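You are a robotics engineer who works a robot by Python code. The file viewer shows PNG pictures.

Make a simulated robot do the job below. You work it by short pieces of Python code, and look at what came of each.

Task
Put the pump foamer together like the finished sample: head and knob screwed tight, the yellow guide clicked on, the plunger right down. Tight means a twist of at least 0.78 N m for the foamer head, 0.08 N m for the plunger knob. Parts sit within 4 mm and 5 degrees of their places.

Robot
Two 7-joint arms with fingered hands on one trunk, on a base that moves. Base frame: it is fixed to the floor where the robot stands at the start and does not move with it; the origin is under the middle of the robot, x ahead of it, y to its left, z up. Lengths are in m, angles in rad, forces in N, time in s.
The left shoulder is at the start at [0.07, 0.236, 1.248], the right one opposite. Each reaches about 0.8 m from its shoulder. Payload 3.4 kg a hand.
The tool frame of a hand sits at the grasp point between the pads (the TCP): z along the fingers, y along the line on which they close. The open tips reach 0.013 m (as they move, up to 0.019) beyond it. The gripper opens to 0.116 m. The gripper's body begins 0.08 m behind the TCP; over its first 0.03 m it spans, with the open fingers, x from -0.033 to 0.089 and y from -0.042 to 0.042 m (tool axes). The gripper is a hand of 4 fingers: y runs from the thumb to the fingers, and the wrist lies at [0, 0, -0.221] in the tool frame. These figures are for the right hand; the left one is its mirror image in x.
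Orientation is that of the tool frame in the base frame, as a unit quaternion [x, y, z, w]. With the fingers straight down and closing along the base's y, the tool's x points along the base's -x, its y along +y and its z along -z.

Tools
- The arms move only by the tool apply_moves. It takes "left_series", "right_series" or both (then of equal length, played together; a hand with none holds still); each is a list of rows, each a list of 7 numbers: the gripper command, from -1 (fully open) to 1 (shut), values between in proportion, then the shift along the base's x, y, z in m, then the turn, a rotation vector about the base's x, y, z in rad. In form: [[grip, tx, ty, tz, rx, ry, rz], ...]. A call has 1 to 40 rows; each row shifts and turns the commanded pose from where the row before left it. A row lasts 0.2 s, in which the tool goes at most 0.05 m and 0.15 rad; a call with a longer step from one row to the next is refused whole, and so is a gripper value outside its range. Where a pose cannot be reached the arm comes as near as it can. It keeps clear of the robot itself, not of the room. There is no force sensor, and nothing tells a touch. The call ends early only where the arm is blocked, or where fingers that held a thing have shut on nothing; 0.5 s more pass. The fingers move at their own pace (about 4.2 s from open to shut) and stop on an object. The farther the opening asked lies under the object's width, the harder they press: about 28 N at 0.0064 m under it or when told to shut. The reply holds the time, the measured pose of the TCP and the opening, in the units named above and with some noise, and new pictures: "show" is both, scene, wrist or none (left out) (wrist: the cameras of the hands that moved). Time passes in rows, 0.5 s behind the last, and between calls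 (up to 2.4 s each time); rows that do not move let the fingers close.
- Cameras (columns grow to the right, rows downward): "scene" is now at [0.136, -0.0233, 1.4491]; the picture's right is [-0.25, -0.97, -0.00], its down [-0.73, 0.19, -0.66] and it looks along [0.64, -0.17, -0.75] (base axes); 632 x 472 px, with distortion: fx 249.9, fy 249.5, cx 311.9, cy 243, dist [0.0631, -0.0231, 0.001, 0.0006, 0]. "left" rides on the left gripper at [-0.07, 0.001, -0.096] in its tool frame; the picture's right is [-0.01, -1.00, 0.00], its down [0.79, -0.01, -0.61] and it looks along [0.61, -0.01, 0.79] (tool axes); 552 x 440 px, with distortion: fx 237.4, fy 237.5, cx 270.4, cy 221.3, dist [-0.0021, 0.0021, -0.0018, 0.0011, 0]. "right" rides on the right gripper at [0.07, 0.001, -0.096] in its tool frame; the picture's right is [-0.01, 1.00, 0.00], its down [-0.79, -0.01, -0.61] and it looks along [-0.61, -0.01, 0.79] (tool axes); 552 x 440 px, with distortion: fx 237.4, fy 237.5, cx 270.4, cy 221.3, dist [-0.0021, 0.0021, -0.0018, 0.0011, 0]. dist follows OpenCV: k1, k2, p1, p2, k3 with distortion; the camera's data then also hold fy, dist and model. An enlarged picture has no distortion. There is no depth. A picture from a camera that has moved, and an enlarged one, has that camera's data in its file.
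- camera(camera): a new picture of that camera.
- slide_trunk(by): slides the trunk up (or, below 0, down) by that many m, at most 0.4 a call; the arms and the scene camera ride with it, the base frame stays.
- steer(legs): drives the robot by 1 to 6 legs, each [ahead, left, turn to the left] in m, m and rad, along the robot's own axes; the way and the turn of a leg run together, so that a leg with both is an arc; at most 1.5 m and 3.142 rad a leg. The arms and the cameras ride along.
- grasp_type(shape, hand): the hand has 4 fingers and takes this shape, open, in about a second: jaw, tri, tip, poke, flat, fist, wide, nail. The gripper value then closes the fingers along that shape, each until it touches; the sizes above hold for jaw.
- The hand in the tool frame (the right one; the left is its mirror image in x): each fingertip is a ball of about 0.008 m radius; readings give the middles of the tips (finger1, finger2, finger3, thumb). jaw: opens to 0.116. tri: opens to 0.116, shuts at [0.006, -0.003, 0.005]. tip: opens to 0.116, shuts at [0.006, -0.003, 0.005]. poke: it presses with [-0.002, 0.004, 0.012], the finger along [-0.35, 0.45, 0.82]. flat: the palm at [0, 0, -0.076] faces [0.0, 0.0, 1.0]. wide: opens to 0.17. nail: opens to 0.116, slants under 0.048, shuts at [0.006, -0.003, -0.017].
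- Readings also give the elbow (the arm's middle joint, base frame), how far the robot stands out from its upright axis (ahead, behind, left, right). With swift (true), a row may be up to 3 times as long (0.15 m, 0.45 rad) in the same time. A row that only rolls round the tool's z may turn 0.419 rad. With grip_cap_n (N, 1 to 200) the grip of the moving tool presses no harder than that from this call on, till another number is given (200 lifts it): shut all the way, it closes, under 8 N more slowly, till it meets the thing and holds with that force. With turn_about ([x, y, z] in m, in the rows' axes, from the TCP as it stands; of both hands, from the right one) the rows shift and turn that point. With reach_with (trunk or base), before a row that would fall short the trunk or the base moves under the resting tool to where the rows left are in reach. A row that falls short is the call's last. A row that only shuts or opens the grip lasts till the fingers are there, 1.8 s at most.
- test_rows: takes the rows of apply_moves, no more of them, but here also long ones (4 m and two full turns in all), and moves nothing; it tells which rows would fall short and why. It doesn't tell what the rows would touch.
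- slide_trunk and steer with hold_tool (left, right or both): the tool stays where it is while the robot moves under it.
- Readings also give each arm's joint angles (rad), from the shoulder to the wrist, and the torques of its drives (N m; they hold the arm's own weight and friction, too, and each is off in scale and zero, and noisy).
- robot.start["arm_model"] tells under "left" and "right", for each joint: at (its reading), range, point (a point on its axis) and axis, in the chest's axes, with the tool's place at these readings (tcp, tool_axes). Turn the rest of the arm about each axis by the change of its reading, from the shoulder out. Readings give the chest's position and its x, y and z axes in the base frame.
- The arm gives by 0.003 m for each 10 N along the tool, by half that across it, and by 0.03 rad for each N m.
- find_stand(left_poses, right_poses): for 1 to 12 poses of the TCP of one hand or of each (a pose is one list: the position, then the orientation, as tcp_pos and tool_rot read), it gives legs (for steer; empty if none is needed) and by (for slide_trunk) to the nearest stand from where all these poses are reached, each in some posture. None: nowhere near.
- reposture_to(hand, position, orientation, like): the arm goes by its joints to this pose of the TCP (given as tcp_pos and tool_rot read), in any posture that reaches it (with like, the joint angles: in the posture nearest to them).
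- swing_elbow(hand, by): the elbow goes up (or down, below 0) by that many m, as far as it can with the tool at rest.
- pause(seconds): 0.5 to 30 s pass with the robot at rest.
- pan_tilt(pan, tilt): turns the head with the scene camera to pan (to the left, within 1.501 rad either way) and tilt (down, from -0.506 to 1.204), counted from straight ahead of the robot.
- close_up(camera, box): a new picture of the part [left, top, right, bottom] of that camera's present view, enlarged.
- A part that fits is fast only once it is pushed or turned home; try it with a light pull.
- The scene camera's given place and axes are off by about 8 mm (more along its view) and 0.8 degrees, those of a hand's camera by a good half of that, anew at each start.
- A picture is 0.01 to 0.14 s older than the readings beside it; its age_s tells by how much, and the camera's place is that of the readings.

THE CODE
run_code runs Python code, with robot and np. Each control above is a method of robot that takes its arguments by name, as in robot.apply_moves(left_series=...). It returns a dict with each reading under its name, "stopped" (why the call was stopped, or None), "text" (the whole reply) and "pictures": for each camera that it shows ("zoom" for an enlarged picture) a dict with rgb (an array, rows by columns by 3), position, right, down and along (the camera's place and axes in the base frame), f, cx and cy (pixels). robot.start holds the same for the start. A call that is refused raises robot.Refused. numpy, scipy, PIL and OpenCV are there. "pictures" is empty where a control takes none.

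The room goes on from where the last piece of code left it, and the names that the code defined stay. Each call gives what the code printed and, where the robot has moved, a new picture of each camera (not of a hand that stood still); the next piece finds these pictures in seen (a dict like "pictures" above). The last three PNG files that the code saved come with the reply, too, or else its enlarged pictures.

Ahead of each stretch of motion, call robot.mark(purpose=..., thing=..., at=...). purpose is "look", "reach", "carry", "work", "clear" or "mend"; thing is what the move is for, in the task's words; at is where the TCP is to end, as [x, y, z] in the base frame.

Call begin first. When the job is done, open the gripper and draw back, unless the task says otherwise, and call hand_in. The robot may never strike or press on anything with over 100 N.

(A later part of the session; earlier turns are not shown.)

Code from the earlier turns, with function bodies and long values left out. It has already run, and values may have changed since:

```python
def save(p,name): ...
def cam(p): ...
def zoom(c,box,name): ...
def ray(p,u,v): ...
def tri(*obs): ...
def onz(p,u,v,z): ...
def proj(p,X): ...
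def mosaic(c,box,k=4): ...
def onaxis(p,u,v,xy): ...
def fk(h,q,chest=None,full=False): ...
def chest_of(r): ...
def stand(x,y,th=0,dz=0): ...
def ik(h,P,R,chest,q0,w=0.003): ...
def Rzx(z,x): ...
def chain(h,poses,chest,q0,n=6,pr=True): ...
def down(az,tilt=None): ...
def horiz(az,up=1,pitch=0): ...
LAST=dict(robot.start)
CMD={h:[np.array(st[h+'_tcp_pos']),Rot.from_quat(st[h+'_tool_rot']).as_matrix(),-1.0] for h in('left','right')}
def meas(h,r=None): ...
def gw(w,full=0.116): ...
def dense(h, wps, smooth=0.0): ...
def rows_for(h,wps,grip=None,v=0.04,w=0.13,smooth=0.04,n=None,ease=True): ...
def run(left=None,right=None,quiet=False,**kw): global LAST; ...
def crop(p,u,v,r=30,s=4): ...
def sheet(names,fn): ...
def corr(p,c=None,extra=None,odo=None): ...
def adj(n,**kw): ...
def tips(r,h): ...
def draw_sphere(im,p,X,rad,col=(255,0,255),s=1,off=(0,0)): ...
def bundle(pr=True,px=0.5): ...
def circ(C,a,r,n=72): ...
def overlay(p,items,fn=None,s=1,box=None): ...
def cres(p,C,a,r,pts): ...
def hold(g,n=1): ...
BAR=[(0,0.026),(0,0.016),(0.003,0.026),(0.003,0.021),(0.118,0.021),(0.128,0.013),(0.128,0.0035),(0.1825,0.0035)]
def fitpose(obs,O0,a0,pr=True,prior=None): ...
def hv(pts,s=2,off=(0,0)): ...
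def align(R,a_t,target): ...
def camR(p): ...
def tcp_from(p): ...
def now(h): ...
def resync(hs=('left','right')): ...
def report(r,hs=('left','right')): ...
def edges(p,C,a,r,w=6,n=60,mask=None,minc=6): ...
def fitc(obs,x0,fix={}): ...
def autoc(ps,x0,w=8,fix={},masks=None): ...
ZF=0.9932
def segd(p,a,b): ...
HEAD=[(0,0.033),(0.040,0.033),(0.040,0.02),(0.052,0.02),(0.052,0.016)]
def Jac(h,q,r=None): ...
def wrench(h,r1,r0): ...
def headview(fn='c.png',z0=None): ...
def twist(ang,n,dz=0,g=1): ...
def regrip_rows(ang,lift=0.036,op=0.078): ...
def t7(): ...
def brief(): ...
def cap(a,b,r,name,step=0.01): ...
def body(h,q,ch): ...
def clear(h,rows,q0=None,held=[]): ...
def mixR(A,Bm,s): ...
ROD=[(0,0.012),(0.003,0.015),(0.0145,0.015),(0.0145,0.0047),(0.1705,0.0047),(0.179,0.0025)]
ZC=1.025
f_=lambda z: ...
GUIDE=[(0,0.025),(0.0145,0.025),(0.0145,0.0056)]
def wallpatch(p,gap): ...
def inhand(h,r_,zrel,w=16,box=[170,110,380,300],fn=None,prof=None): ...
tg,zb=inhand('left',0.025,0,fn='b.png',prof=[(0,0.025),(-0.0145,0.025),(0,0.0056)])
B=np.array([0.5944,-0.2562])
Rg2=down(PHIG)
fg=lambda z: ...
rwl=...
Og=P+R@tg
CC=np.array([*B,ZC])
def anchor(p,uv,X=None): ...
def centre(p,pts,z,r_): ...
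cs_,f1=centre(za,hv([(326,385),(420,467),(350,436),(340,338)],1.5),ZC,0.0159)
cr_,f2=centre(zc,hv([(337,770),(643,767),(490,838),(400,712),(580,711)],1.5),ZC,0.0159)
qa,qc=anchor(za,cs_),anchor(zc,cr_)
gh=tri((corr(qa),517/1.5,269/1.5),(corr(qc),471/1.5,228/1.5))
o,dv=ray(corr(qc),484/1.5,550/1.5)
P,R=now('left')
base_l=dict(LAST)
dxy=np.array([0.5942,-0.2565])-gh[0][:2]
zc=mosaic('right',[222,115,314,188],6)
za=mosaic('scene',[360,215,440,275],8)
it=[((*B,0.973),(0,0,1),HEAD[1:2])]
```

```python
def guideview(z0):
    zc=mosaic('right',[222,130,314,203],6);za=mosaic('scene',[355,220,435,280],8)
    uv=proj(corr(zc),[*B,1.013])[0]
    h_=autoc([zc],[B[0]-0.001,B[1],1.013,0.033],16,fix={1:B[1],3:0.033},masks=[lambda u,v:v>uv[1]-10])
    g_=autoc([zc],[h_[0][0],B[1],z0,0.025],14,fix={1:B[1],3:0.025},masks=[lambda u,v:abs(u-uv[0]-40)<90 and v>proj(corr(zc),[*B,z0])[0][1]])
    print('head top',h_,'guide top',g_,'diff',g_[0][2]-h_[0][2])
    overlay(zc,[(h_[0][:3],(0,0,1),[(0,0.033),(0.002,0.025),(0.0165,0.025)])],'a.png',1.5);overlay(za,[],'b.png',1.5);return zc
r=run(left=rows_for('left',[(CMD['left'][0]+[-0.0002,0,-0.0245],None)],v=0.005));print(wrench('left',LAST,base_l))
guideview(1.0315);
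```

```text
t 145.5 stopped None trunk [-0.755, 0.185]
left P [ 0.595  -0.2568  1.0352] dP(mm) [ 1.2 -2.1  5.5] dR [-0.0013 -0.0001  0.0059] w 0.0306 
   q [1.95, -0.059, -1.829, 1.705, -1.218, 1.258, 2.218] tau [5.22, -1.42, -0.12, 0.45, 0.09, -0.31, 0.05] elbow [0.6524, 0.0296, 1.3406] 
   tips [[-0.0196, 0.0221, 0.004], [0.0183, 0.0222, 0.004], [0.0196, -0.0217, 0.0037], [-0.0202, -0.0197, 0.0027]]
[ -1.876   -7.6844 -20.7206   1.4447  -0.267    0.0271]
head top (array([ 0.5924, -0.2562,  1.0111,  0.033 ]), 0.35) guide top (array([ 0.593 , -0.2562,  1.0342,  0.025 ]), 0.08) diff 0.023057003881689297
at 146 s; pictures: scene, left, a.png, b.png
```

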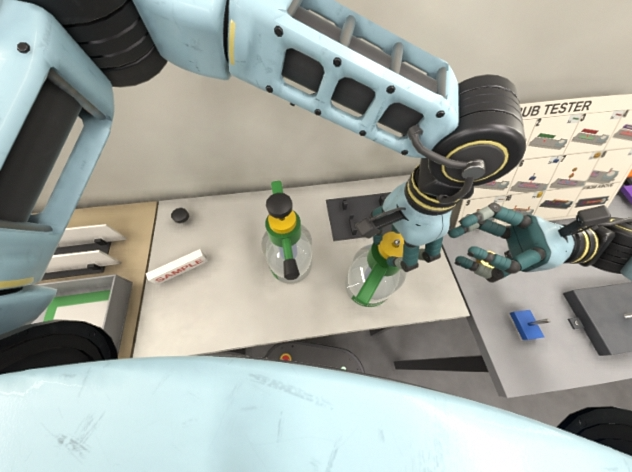

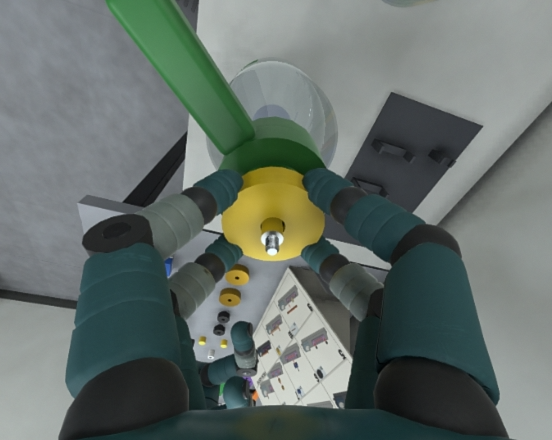

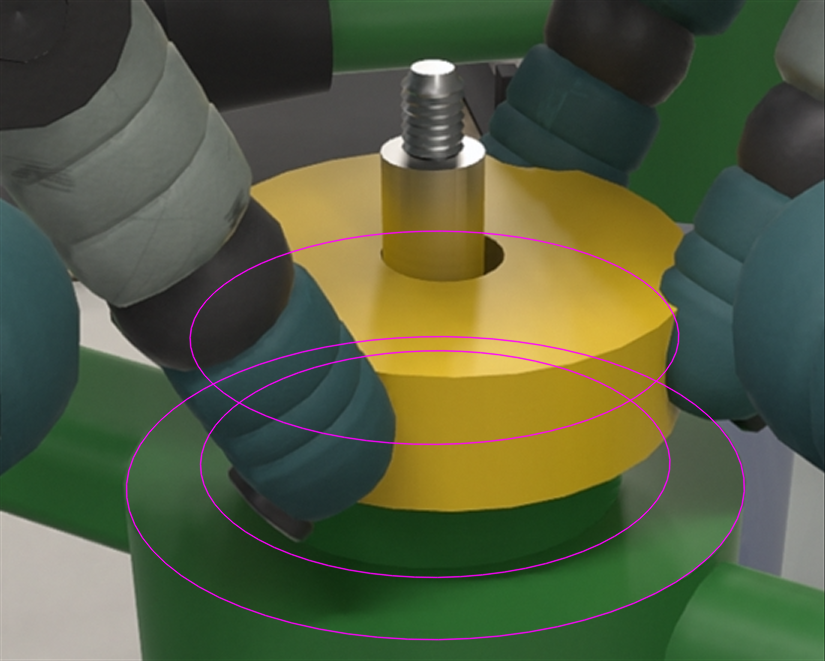

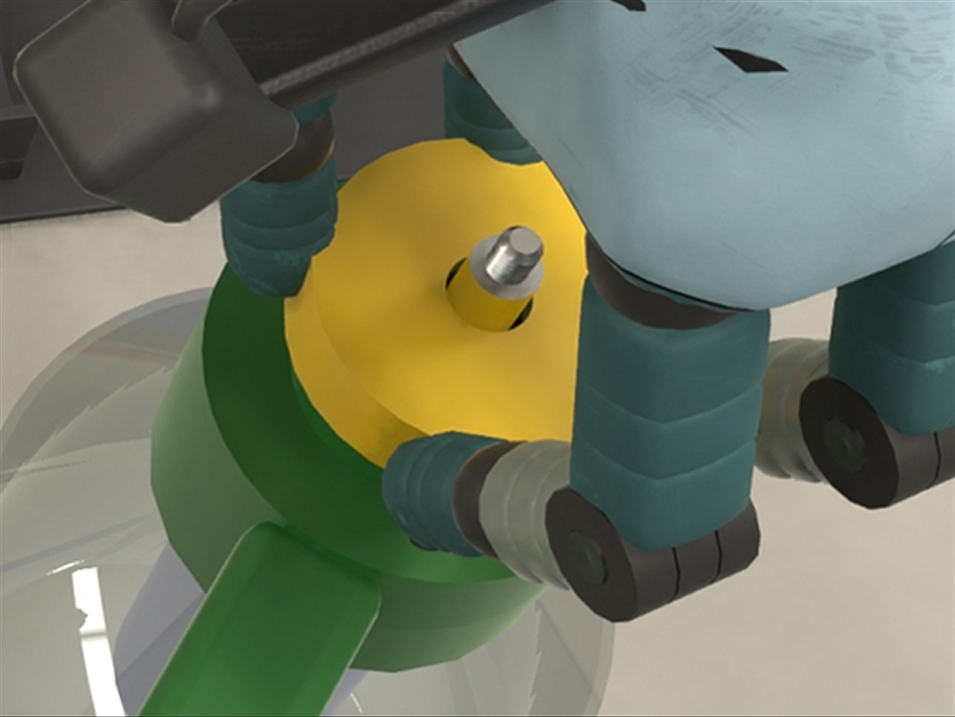

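```python
robot.mark(purpose='work',thing='yellow guide',at=[float(B[0]),float(B[1]),1.028])
r=run(left=[[1,-0.0003,0.0003,-0.0025,0,0,0]]*2);print(wrench('left',LAST,base_l))
guideview(now('left')[0][2]-0.001);
```

```text
t 146.2 stopped None trunk [-0.755, 0.185]
left P [ 0.5959 -0.2565  1.0344] dP(mm) [ 2.7 -2.4  9.7] dR [0.0023 0.001  0.004 ] w 0.0318 
   q [1.946, -0.059, -1.833, 1.705, -1.218, 1.258, 2.218] tau [1.67, -2.2, -3.53, 2.93, 0.56, 0.06, 0.07] elbow [0.653, 0.0335, 1.3392] 
   tips [[-0.019, 0.0226, 0.0026], [0.0194, 0.0221, 0.0041], [0.0196, -0.0217, 0.0037], [-0.0206, -0.0184, 0.002]]
[ -3.9035  -0.8532 -30.9152   0.4458  -0.3286   0.0395]
head top (array([ 0.592 , -0.2562,  1.0114,  0.033 ]), 0.21) guide top (array([ 0.594 , -0.2562,  1.0326,  0.025 ]), 0.47) diff 0.02120445586612618
at 146 s; pictures: scene, a.png, b.png
```

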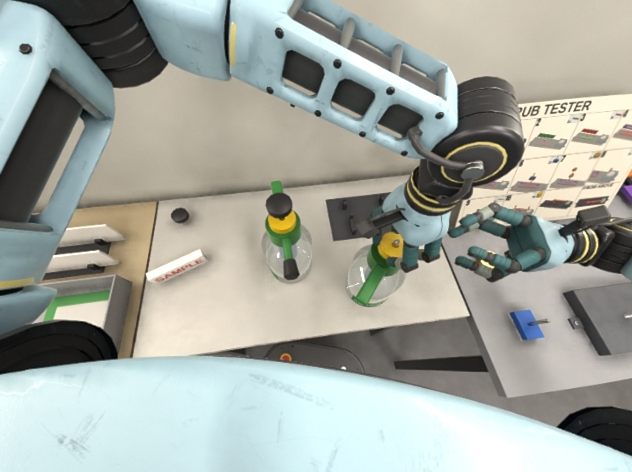

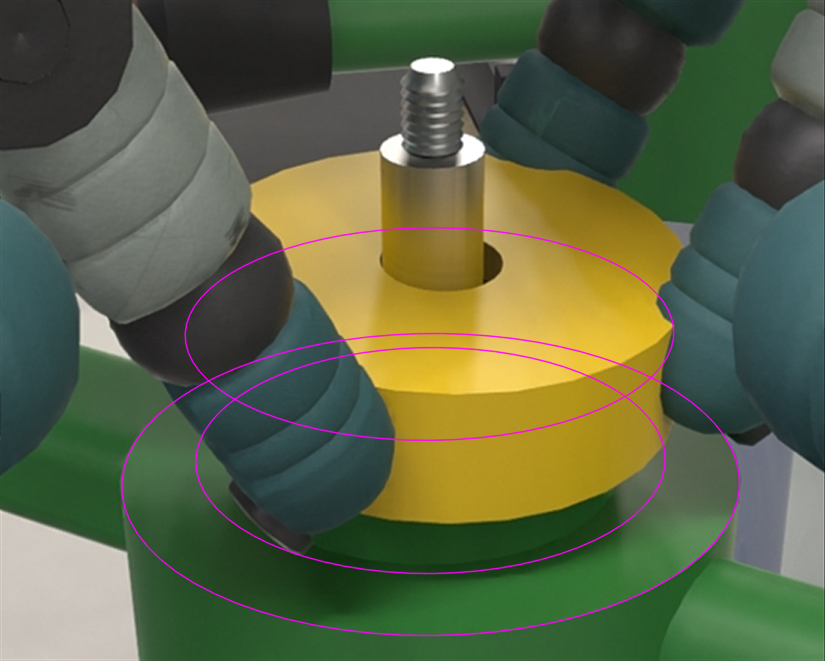

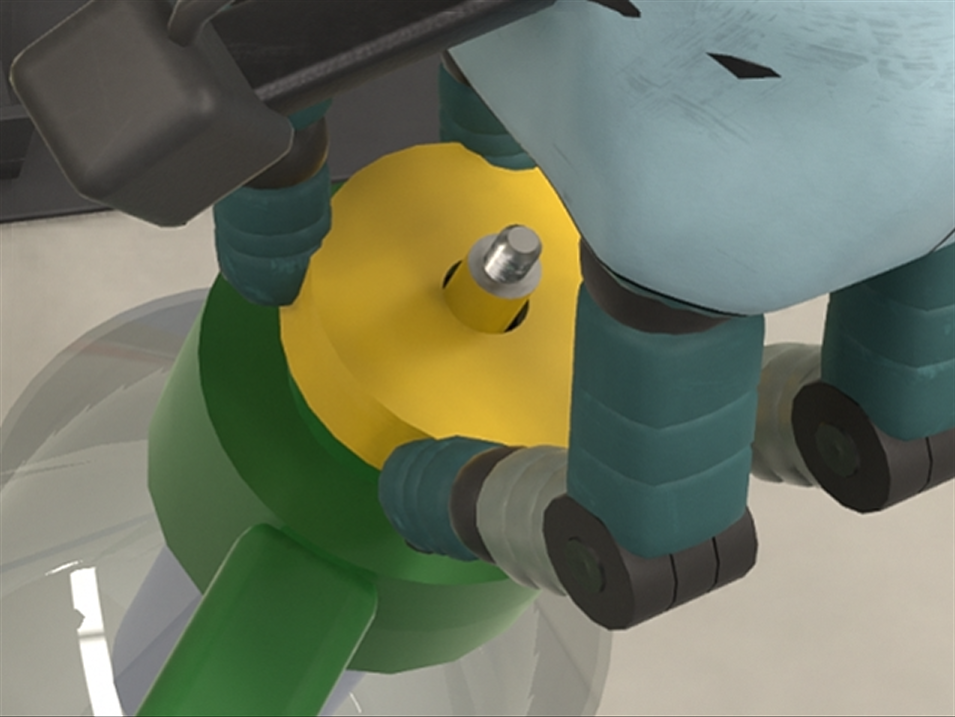

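```python
zb=mosaic('left',[200,105,345,275],5);zc=mosaic('right',[222,130,314,203],6);za=mosaic('scene',[335,215,440,315],6)
P,R=now('left')
overlay(zb,[(P+R@tg,-R[:,2],[(0,0.025),(-0.0145,0.025),(0,0.0058)])],'a.png',1.3)
overlay(za,[((*B,0.973),(0,0,1),HEAD[:2]),((*B,ZF),(0,0,-1),BAR[4:5]),((*B,0.8),(0,0,1),[(0.004,0.055)])],'b.png',1.3);
save(mosaic('right',[280,95,330,135],10),'c.png')
```

```text
at 146 s; pictures: a.png, b.png, c.png
```

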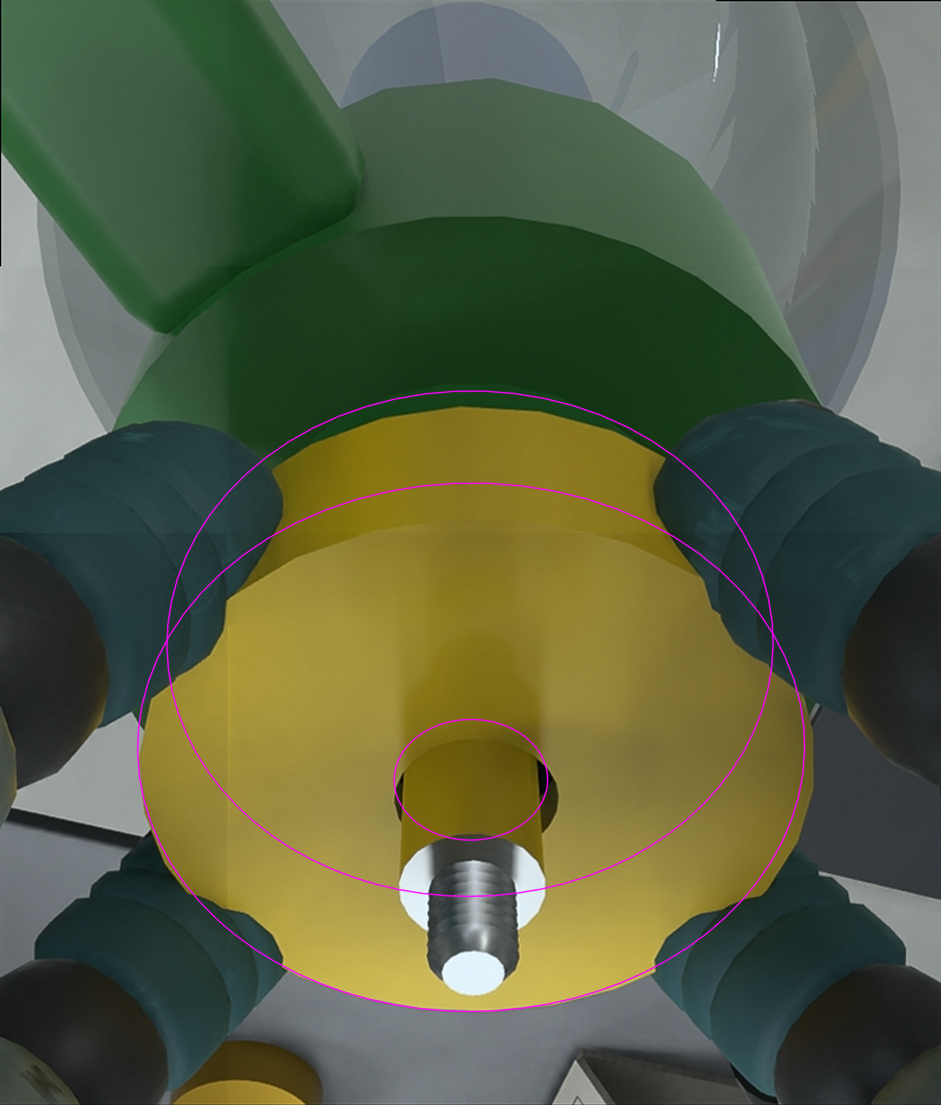

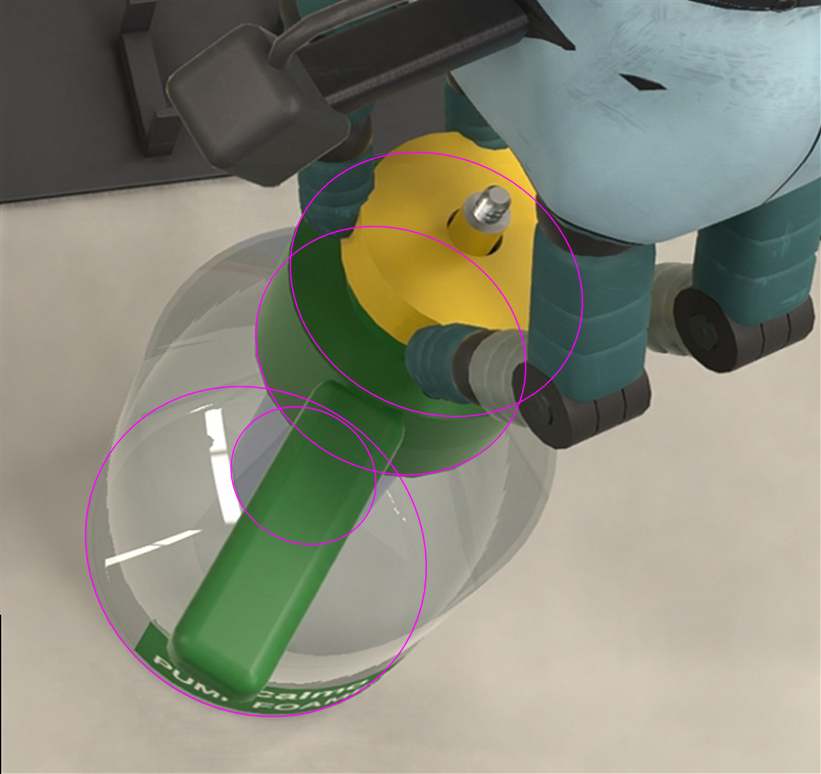

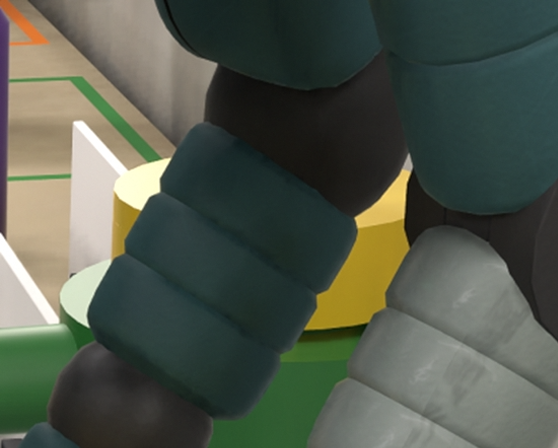

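```python
HT=np.array([*B,1.013])
def anch_head(p,pts=None,mask=None,x0=None,w=12):
    if pts is None:
        f=autoc([p],x0 or [*HT,0.033],w,fix={2:1.013,3:0.033},masks=[mask])
    else: f=fitc([(p,pts)],[*HT,0.033],fix={2:1.013,3:0.033})
    print(p['cam'],f);return anchor(p,tuple(proj(corr(p),f[0][:3])[0]),HT)
qb=anch_head(zb,hv([(470,216),(575,226),(700,277),(800,375),(135,392),(370,227)],1.3))
qa=anch_head(za,hv([(290,265),(310,335),(400,408),(460,417),(510,405)],1.3))
qc=anch_head(zc,hv([(122,485),(739,485),(430,635),(250,608),(620,603)],1.5))
obs=[(qb,(0.0145,0.025),hv([(470,519),(300,553),(640,547),(140,770),(813,750),(475,1011),(340,992),(620,988)],1.3)),
(qb,(0,0.025),hv([(465,407),(310,445),(620,432)],1.3)),
(qc,(0.0145,0.025),hv([(440,394),(560,381),(640,350),(300,168),(365,153),(600,177),(665,222)],1.5)),
(qc,(0,0.025),hv([(445,523),(370,517),(540,511),(620,484)],1.5)),
(qa,(0,0.025),hv([(341,250),(365,310),(400,340)],1.3)),(qa,(0.0145,0.025),hv([(450,132),(400,146)],1.3))]
O,ax=fitpose(obs,[*B,1.021],[0,0,1]);print(O-HT,ax,np.degrees(np.arccos(ax[2])))
overlay(qc,[(O,ax,GUIDE),((*B,0.973),(0,0,1),HEAD[1:4])],'a.png',1.5);overlay(qb,[(O,ax,GUIDE),((*B,0.973),(0,0,1),HEAD[1:4])],'b.png');
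print('rod tip',tri((corr(qb),473/1.3,973/1.3),(corr(qc),432/1.5,65/1.5),(corr(qa),497/1.3,196/1.3)))
```

```text
left (array([ 0.5946, -0.2544,  1.013 ,  0.033 ]), 0.63)
scene (array([ 0.5943, -0.2561,  1.013 ,  0.033 ]), 0.28)
right (array([ 0.5919, -0.2585,  1.013 ,  0.033 ]), 0.15)
rms 1.36 max 2.6 sd(mm,mrad) [0.1 0.1 0.1 3.8 4.3]
[ 0.0007 -0.0014  0.0098] [ 0.0217 -0.0725  0.9971] 4.3416485384110945
rod tip (array([ 0.5946, -0.2575,  1.0561]), [0.0006, 0.0002, 0.0006])
at 146 s; pictures: a.png, b.png
```

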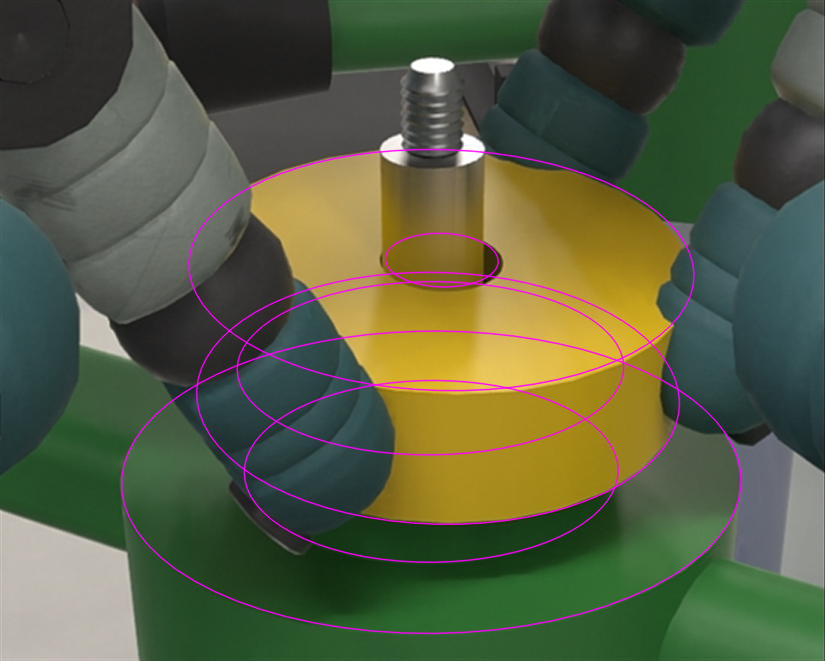

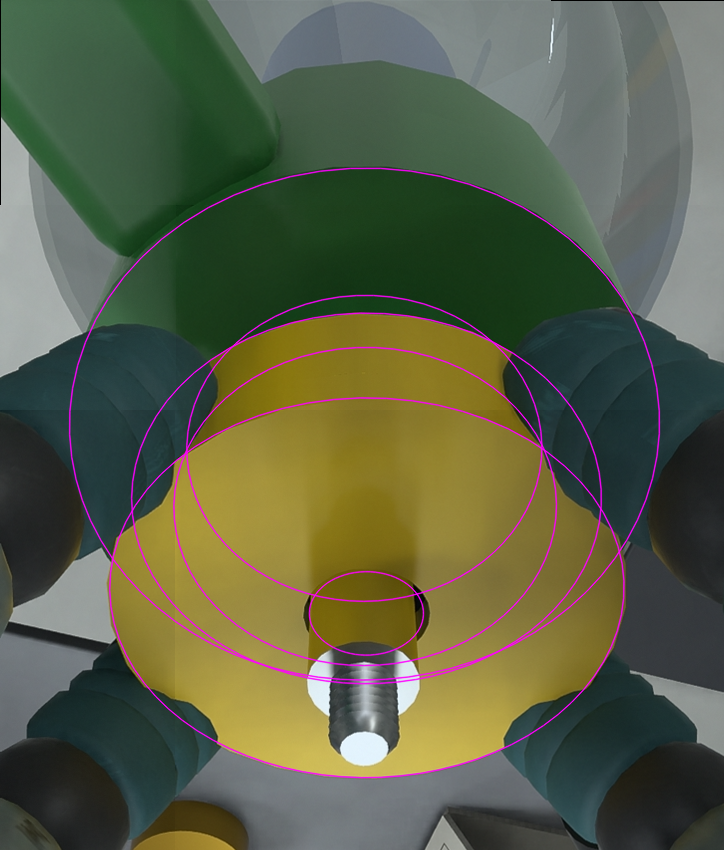

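```python
def gpose(O0,a0,show=True):
    zb=mosaic('left',[200,105,345,275],5);zc=mosaic('right',[222,130,314,203],6);za=mosaic('scene',[335,215,440,315],6)
    ub_=proj(corr(zb),HT)[0];uc=proj(corr(zc),HT)[0];ua=proj(corr(za),HT)[0]
    def ah(p,x0,mask,w):
        x=np.array([*x0,1.013,0.033])
        for ww in(w,8): x,e=autoc([p],x,ww,fix={2:1.013,3:0.033},masks=[mask])
        print(p['cam'],x,e);return anchor(p,tuple(proj(corr(p),x[:3])[0]),HT)
    qb=ah(zb,B,lambda u,v:v<ub_[1]-150 and u>ub_[0]-70,26);qc=ah(zc,B-[0.002,0.002],lambda u,v:v>uc[1]+10,22);qa=ah(za,B,lambda u,v:v>ua[1] and u<ua[0]-30,8)
    return qa,qb,qc
def showg(qs,O,ax):
    qa,qb,qc=qs;its=[(O,ax,GUIDE[:2]),((*B,0.973),(0,0,1),HEAD[1:2])]
    overlay(qc,its,'a.png',1.5);overlay(qb,its,'b.png');overlay(qa,its,'c.png',2,[180,70,480,370])
robot.mark(purpose='mend',thing='yellow guide',at=[float(B[0]),float(B[1]),1.037])
r=run(left=[[1,0,0,0.004,0,0,0],[1,0,0,0.004,0,0,0],[1,-0.0003,0.0012,0.002,0,0,0]]);print(wrench('left',LAST,base_l))
qs=gpose(O,ax);showg(qs,O,ax)
```

```text
t 147.2 stopped None trunk [-0.755, 0.185]
left P [ 0.5953 -0.2545  1.0353] dP(mm) [ 2.4 -1.7  0.6] dR [-0.0021  0.0023  0.004 ] w 0.032 
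   q [1.953, -0.049, -1.827, 1.723, -1.218, 1.255, 2.225] tau [8.82, 1.3, 2.04, 0.13, 0.15, 0.25, 0.03] elbow [0.6522, 0.0331, 1.3415] 
   tips [[-0.019, 0.0226, 0.0026], [0.0194, 0.0221, 0.0041], [0.0196, -0.0217, 0.0037], [-0.0207, -0.0191, 0.0029]]
[-1.5605  1.4294 -9.3447 -0.0013 -0.3011  0.0025]
left [ 0.5937 -0.2528  1.013   0.033 ] 0.21
right [ 0.5917 -0.2572  1.013   0.033 ] 0.17
scene [ 0.5934 -0.2548  1.013   0.033 ] 0.05
at 147 s; pictures: scene, a.png, b.png, c.png
```

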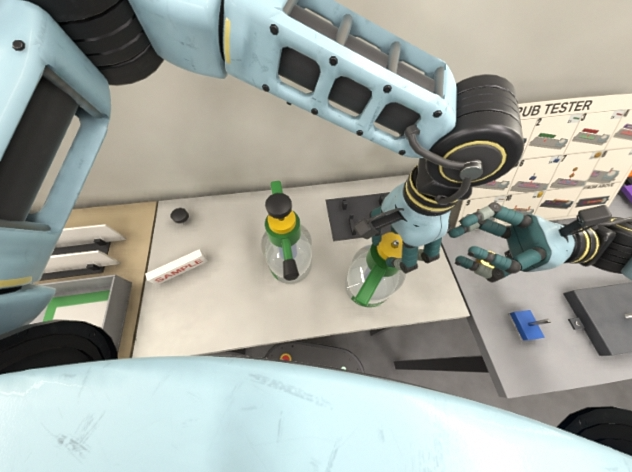

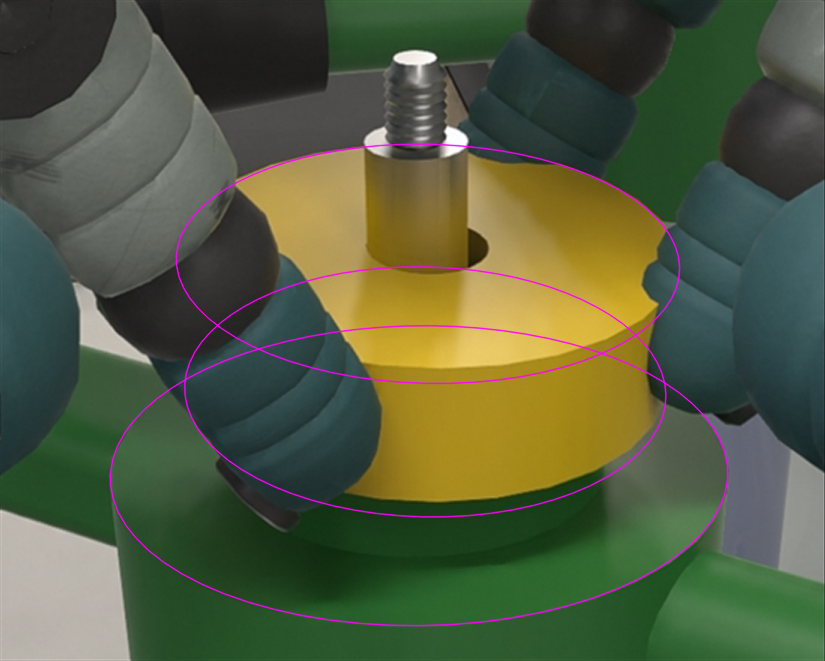

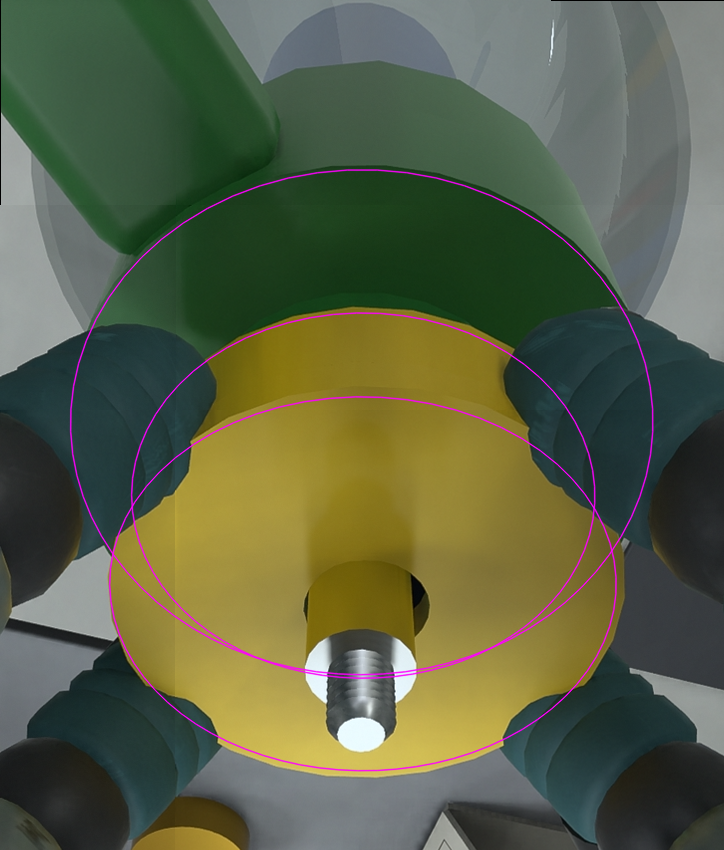

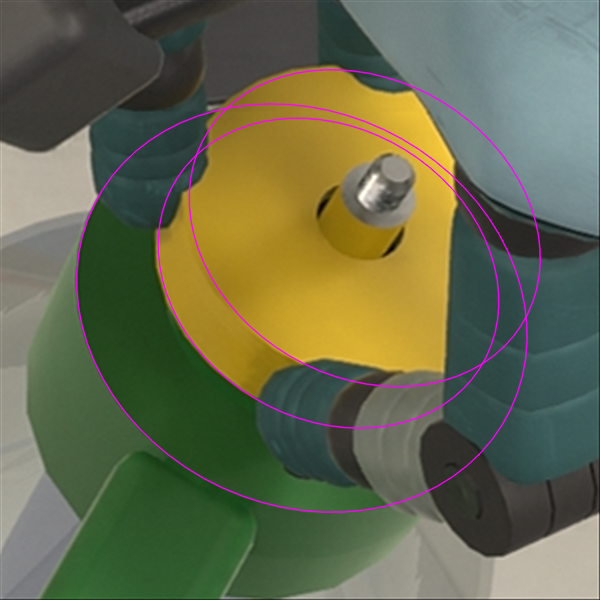

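```python
r=run(left=[[1,0,0,0.002,0,0,0]]*2);print(wrench('left',LAST,base_l))
qs=gpose(O,ax)
def gfit(qs,O,ax,w=14):
    qa,qb,qc=qs
    for ww in(w,7,4):
        ob=[];cb=proj(corr(qb),O)[0];cc=proj(corr(qc),O)[0];ca=proj(corr(qa),O)[0];T=O+ax*0.0145;tb=proj(corr(qb),T)[0];tc=proj(corr(qc),T)[0];ta=proj(corr(qa),T)[0]
        for q,t,m in[(qb,0,lambda u,v:v<cb[1] and abs(u-cb[0])<130),(qb,0.0145,lambda u,v:(v>tb[1] and abs(u-tb[0])<130) or (abs(u-tb[0])>235 and v>tb[1]-50)),
                     (qc,0,lambda u,v:v>cc[1] and -25<u-cc[0]<125),(qc,0.0145,lambda u,v:(v>tc[1] and -25<u-tc[0]<125) or (v<tc[1] and -120<u-tc[0]<-55)),
                     (qa,0,lambda u,v:u<ca[0]-40 and v>ca[1]-10),(qa,0.0145,lambda u,v:v<ta[1] and -65<u-ta[0]<-20)]:
            e=edges(q,O+ax*t,ax,0.025,ww,n=90,mask=m)
            if e: ob.append((q,(t,0.025),e))
        O,ax=fitpose(ob,O,ax,pr=ww==4)
    print('guide rel mm',((O-HT)*1000).round(2),'axis',ax);return O,ax
O,ax=gfit(qs,HT+[0,0,0.0135],np.array([0.01,-0.03,1]));showg(qs,O,ax)
```

```text
t 147.9 stopped None trunk [-0.755, 0.185]
left P [ 0.5954 -0.2529  1.0364] dP(mm) [ 2.5 -0.1 -2.3] dR [-0.0044 -0.0022  0.0047] w 0.0317 
   q [1.955, -0.047, -1.829, 1.728, -1.222, 1.253, 2.229] tau [11.58, 2.6, 5.29, -1.32, 0.09, -0.02, 0.05] elbow [0.6517, 0.0355, 1.3407] 
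   tips [[-0.019, 0.0226, 0.0026], [0.0182, 0.0231, 0.0036], [0.0196, -0.0217, 0.0037], [-0.0207, -0.0191, 0.0029]]
[-1.1658  0.2895  0.8248 -0.0181 -0.2025  0.0223]
left [ 0.5946 -0.2538  1.013   0.033 ] 0.4
right [ 0.5924 -0.2592  1.013   0.033 ] 0.23
scene [ 0.5941 -0.256   1.013   0.033 ] 0.06
rms 0.74 max 2.2 sd(mm,mrad) [ 0.1  0.1  0.1  6.5 10.9]
guide rel mm [ 0.13  0.86 11.48] axis [-0.016   0.0499  0.9986]
at 148 s; pictures: scene, a.png, b.png, c.png
```

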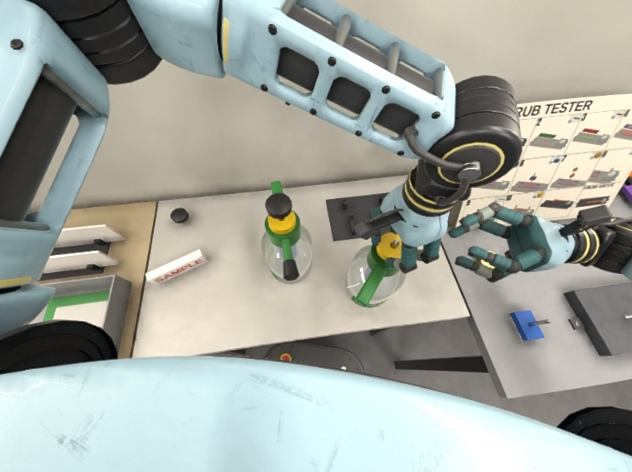

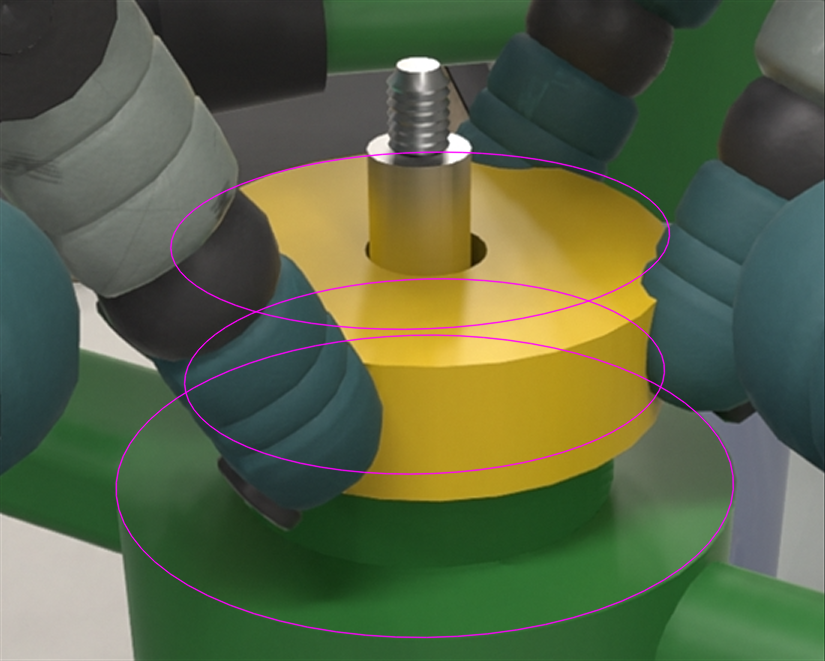

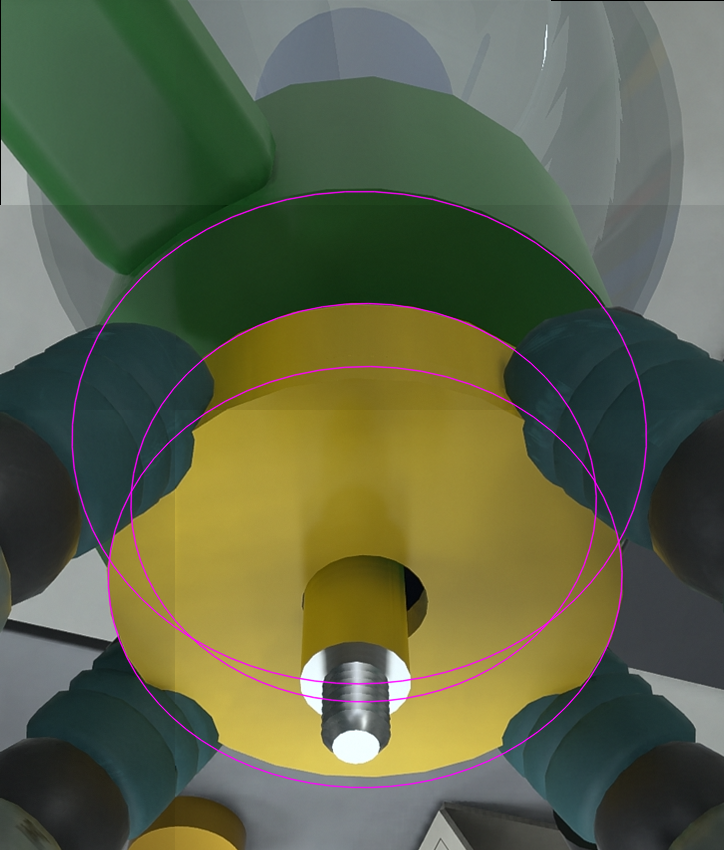

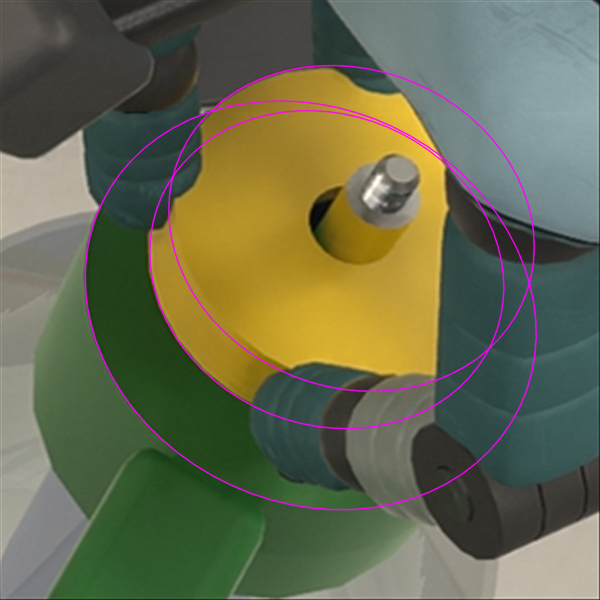

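```python
qa,qb,qc=qs
obs=[(qc,(0.0145,0.025),hv([(430,366),(550,354),(630,322),(290,171),(350,159),(590,177),(650,210)],1.5)),(qc,(0,0.025),hv([(440,501),(360,496),(530,490),(610,462)],1.5)),(qc,(0.0145,0),hv([(426,249)],1.5)),
(qb,(0.0145,0.025),[(365,378),(108,575),(623,565),(365,777),(260,761),(470,760)]),(qb,(0,0.025),[(360,304),(240,334),(480,327)]),
(qa,(0,0.025),hv([(150,245),(180,330),(245,395)],2,(180,70))),(qa,(0.0145,0.025),hv([(310,68),(250,84)],2,(180,70)))]
O,ax=fitpose(obs,HT+[0,0,0.011],[0,0,1]);print((O-HT)*1000,ax)
O2,ax2=fitpose(obs[:3]+obs[5:],HT+[0,0,0.011],[0,0,1]);print((O2-HT)*1000,ax2)
print('rod tip',tri((corr(qb),356,746),(corr(qc),418/1.5,64/1.5),(corr(qa),180+399/2,70+170/2)))
showg(qs,O,ax)
```

```text
rms 2.27 max 6.1 sd(mm,mrad) [0.1 0.1 0.1 4.5 4.3]
[ 0.5402  0.8054 10.0512] [ 0.0004 -0.0141  0.9999]
rms 0.94 max 1.9 sd(mm,mrad) [0.1 0.2 0.1 4.6 4.3]
[ 0.5654  0.4671 10.2097] [ 0.006  -0.0189  0.9998]
rod tip (array([ 0.5941, -0.2564,  1.0564]), [0.0004, 0.0001, 0.0004])
at 148 s; pictures: a.png, b.png, c.png
```

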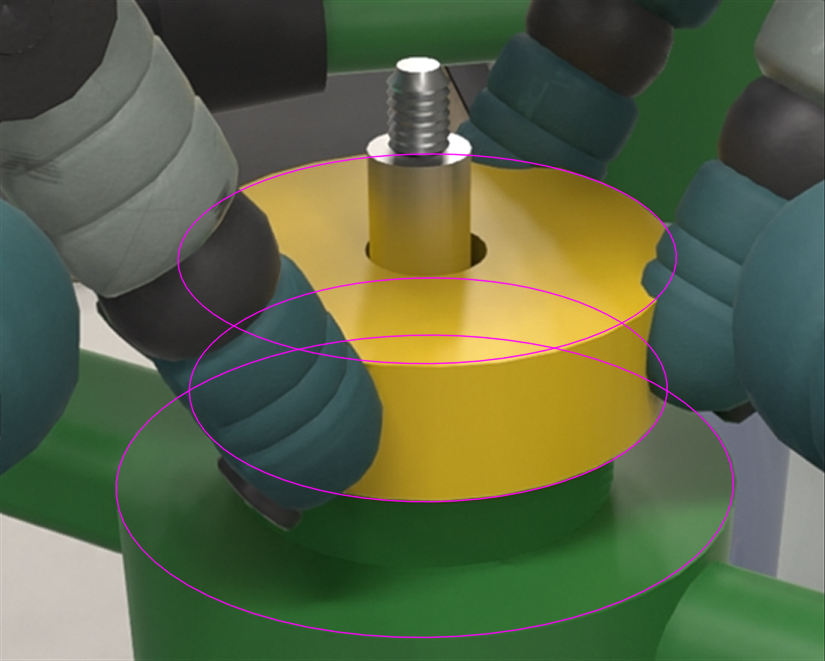

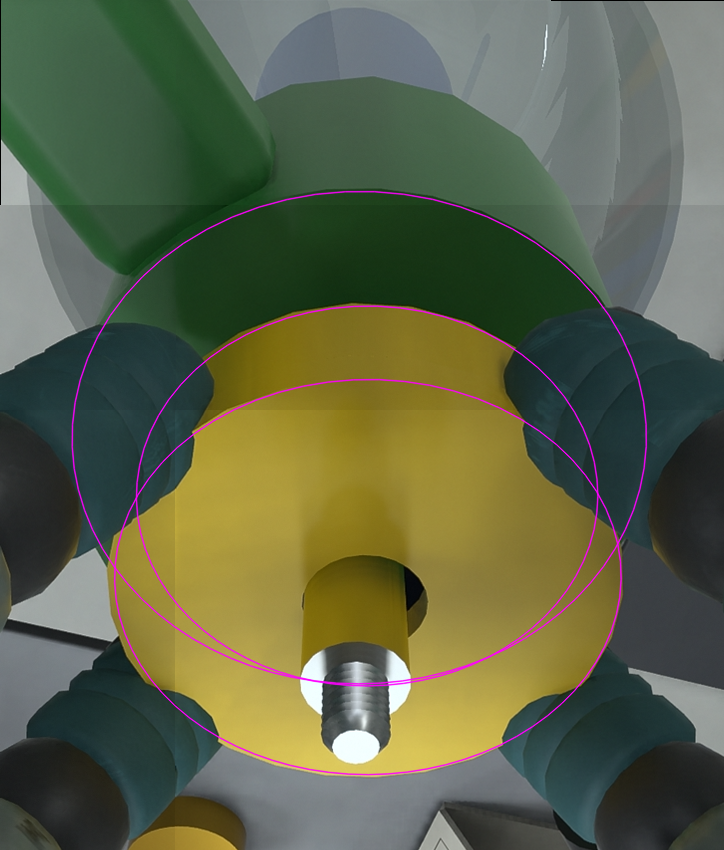

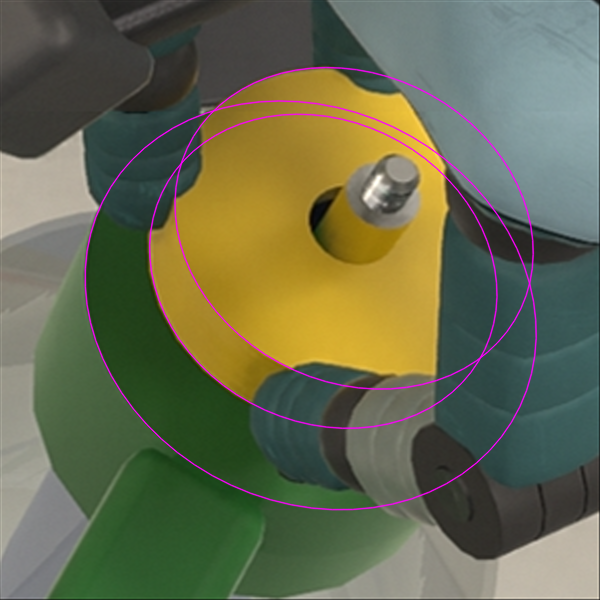

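```python
robot.mark(purpose='work',thing='yellow guide',at=[float(B[0]),float(B[1]),1.028])
r=run(left=[[1,-0.0002,0,-0.00225,0,0,0]]*4);print(wrench('left',LAST,base_l))
guideview(now('left')[0][2]-0.001);
```

```text
t 149.1 stopped None trunk [-0.755, 0.185]
left P [ 0.5939 -0.2546  1.0291] dP(mm) [ 1.8 -1.7 -0.6] dR [-0.0047 -0.0033  0.0052] w 0.0317 
   q [1.946, -0.052, -1.841, 1.733, -1.234, 1.237, 2.238] tau [9.8, 1.36, 4.44, -0.9, 0.28, 0.1, 0.05] elbow [0.6574, 0.0318, 1.3383] 
   tips [[-0.019, 0.0226, 0.0026], [0.0187, 0.0219, 0.0047], [0.0196, -0.0217, 0.0037], [-0.0207, -0.0191, 0.0029]]
[-1.9553 -3.1317 -3.1107  0.9035 -0.2062  0.0256]
head top (array([ 0.5927, -0.2562,  1.0112,  0.033 ]), 0.44) guide top (array([ 0.5923, -0.2562,  1.0285,  0.025 ]), 0.11) diff 0.017335803926781468
at 149 s; pictures: scene, left, a.png, b.png
```

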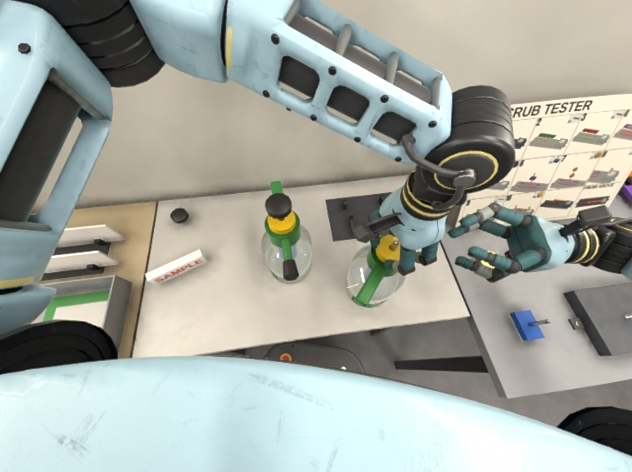

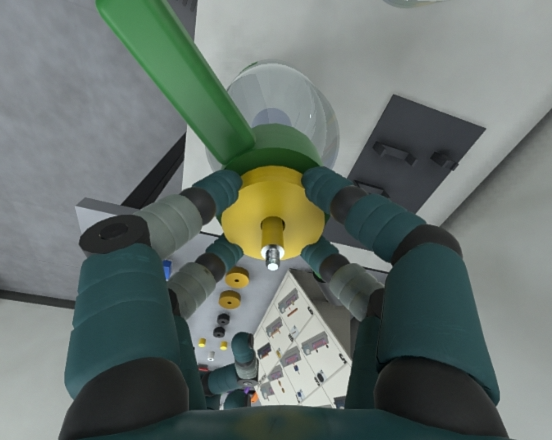

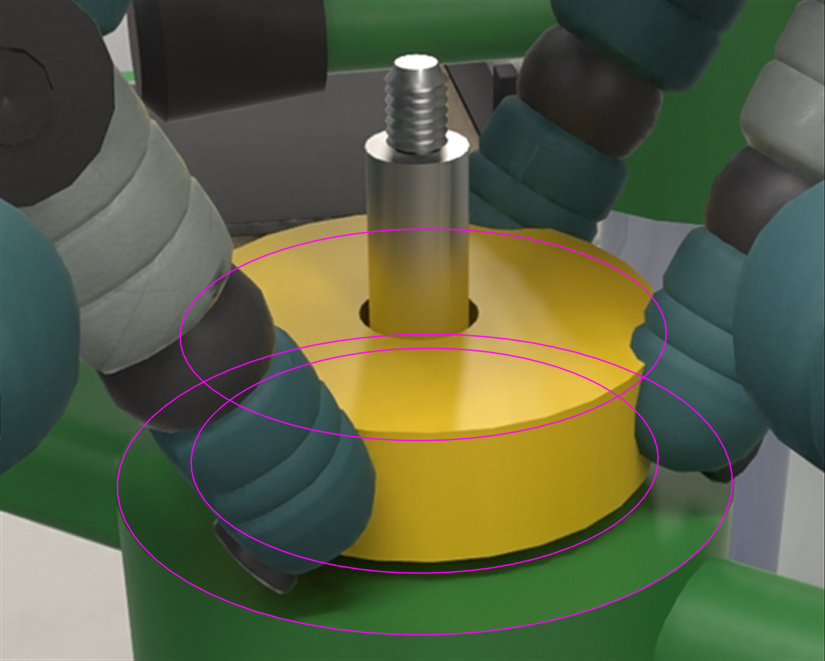

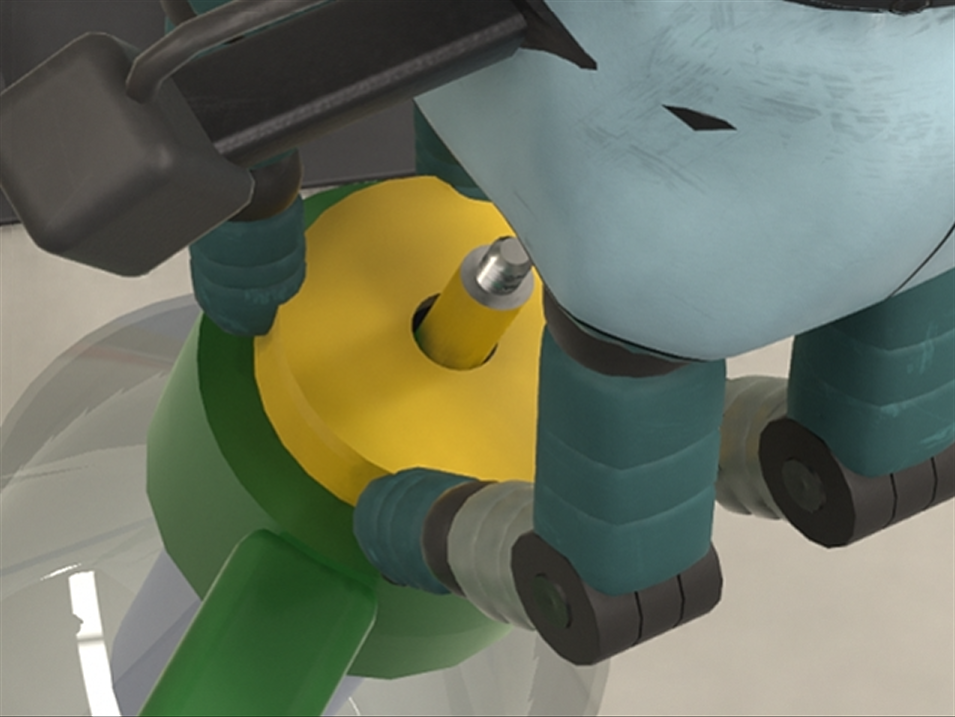

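```python
r=run(left=[[1,-0.0001,0.0003,-0.0025,0,0,0]]*3);print(wrench('left',LAST,base_l))
zpress=guideview(1.0275);
```

```text
t 150.0 stopped None trunk [-0.755, 0.185]
left P [ 0.5947 -0.2537  1.0269] dP(mm) [ 2.9 -1.7  4.7] dR [-0.0134 -0.0061  0.0038] w 0.0317 
   q [1.944, -0.049, -1.845, 1.74, -1.244, 1.225, 2.243] tau [5.3, -0.48, 0.22, 1.99, 0.96, 0.5, 0.02] elbow [0.6523, 0.0339, 1.3387] 
   tips [[-0.019, 0.0226, 0.0026], [0.0187, 0.0219, 0.0047], [0.0196, -0.0217, 0.0037], [-0.0207, -0.0191, 0.0029]]
[ -4.4632   1.3408 -16.5065   0.4699  -0.1982  -0.004 ]
head top (array([ 0.5922, -0.2562,  1.0116,  0.033 ]), 0.35) guide top (array([ 0.5922, -0.2562,  1.0281,  0.025 ]), 0.13) diff 0.0164802260270962
at 150 s; pictures: scene, a.png, b.png
```

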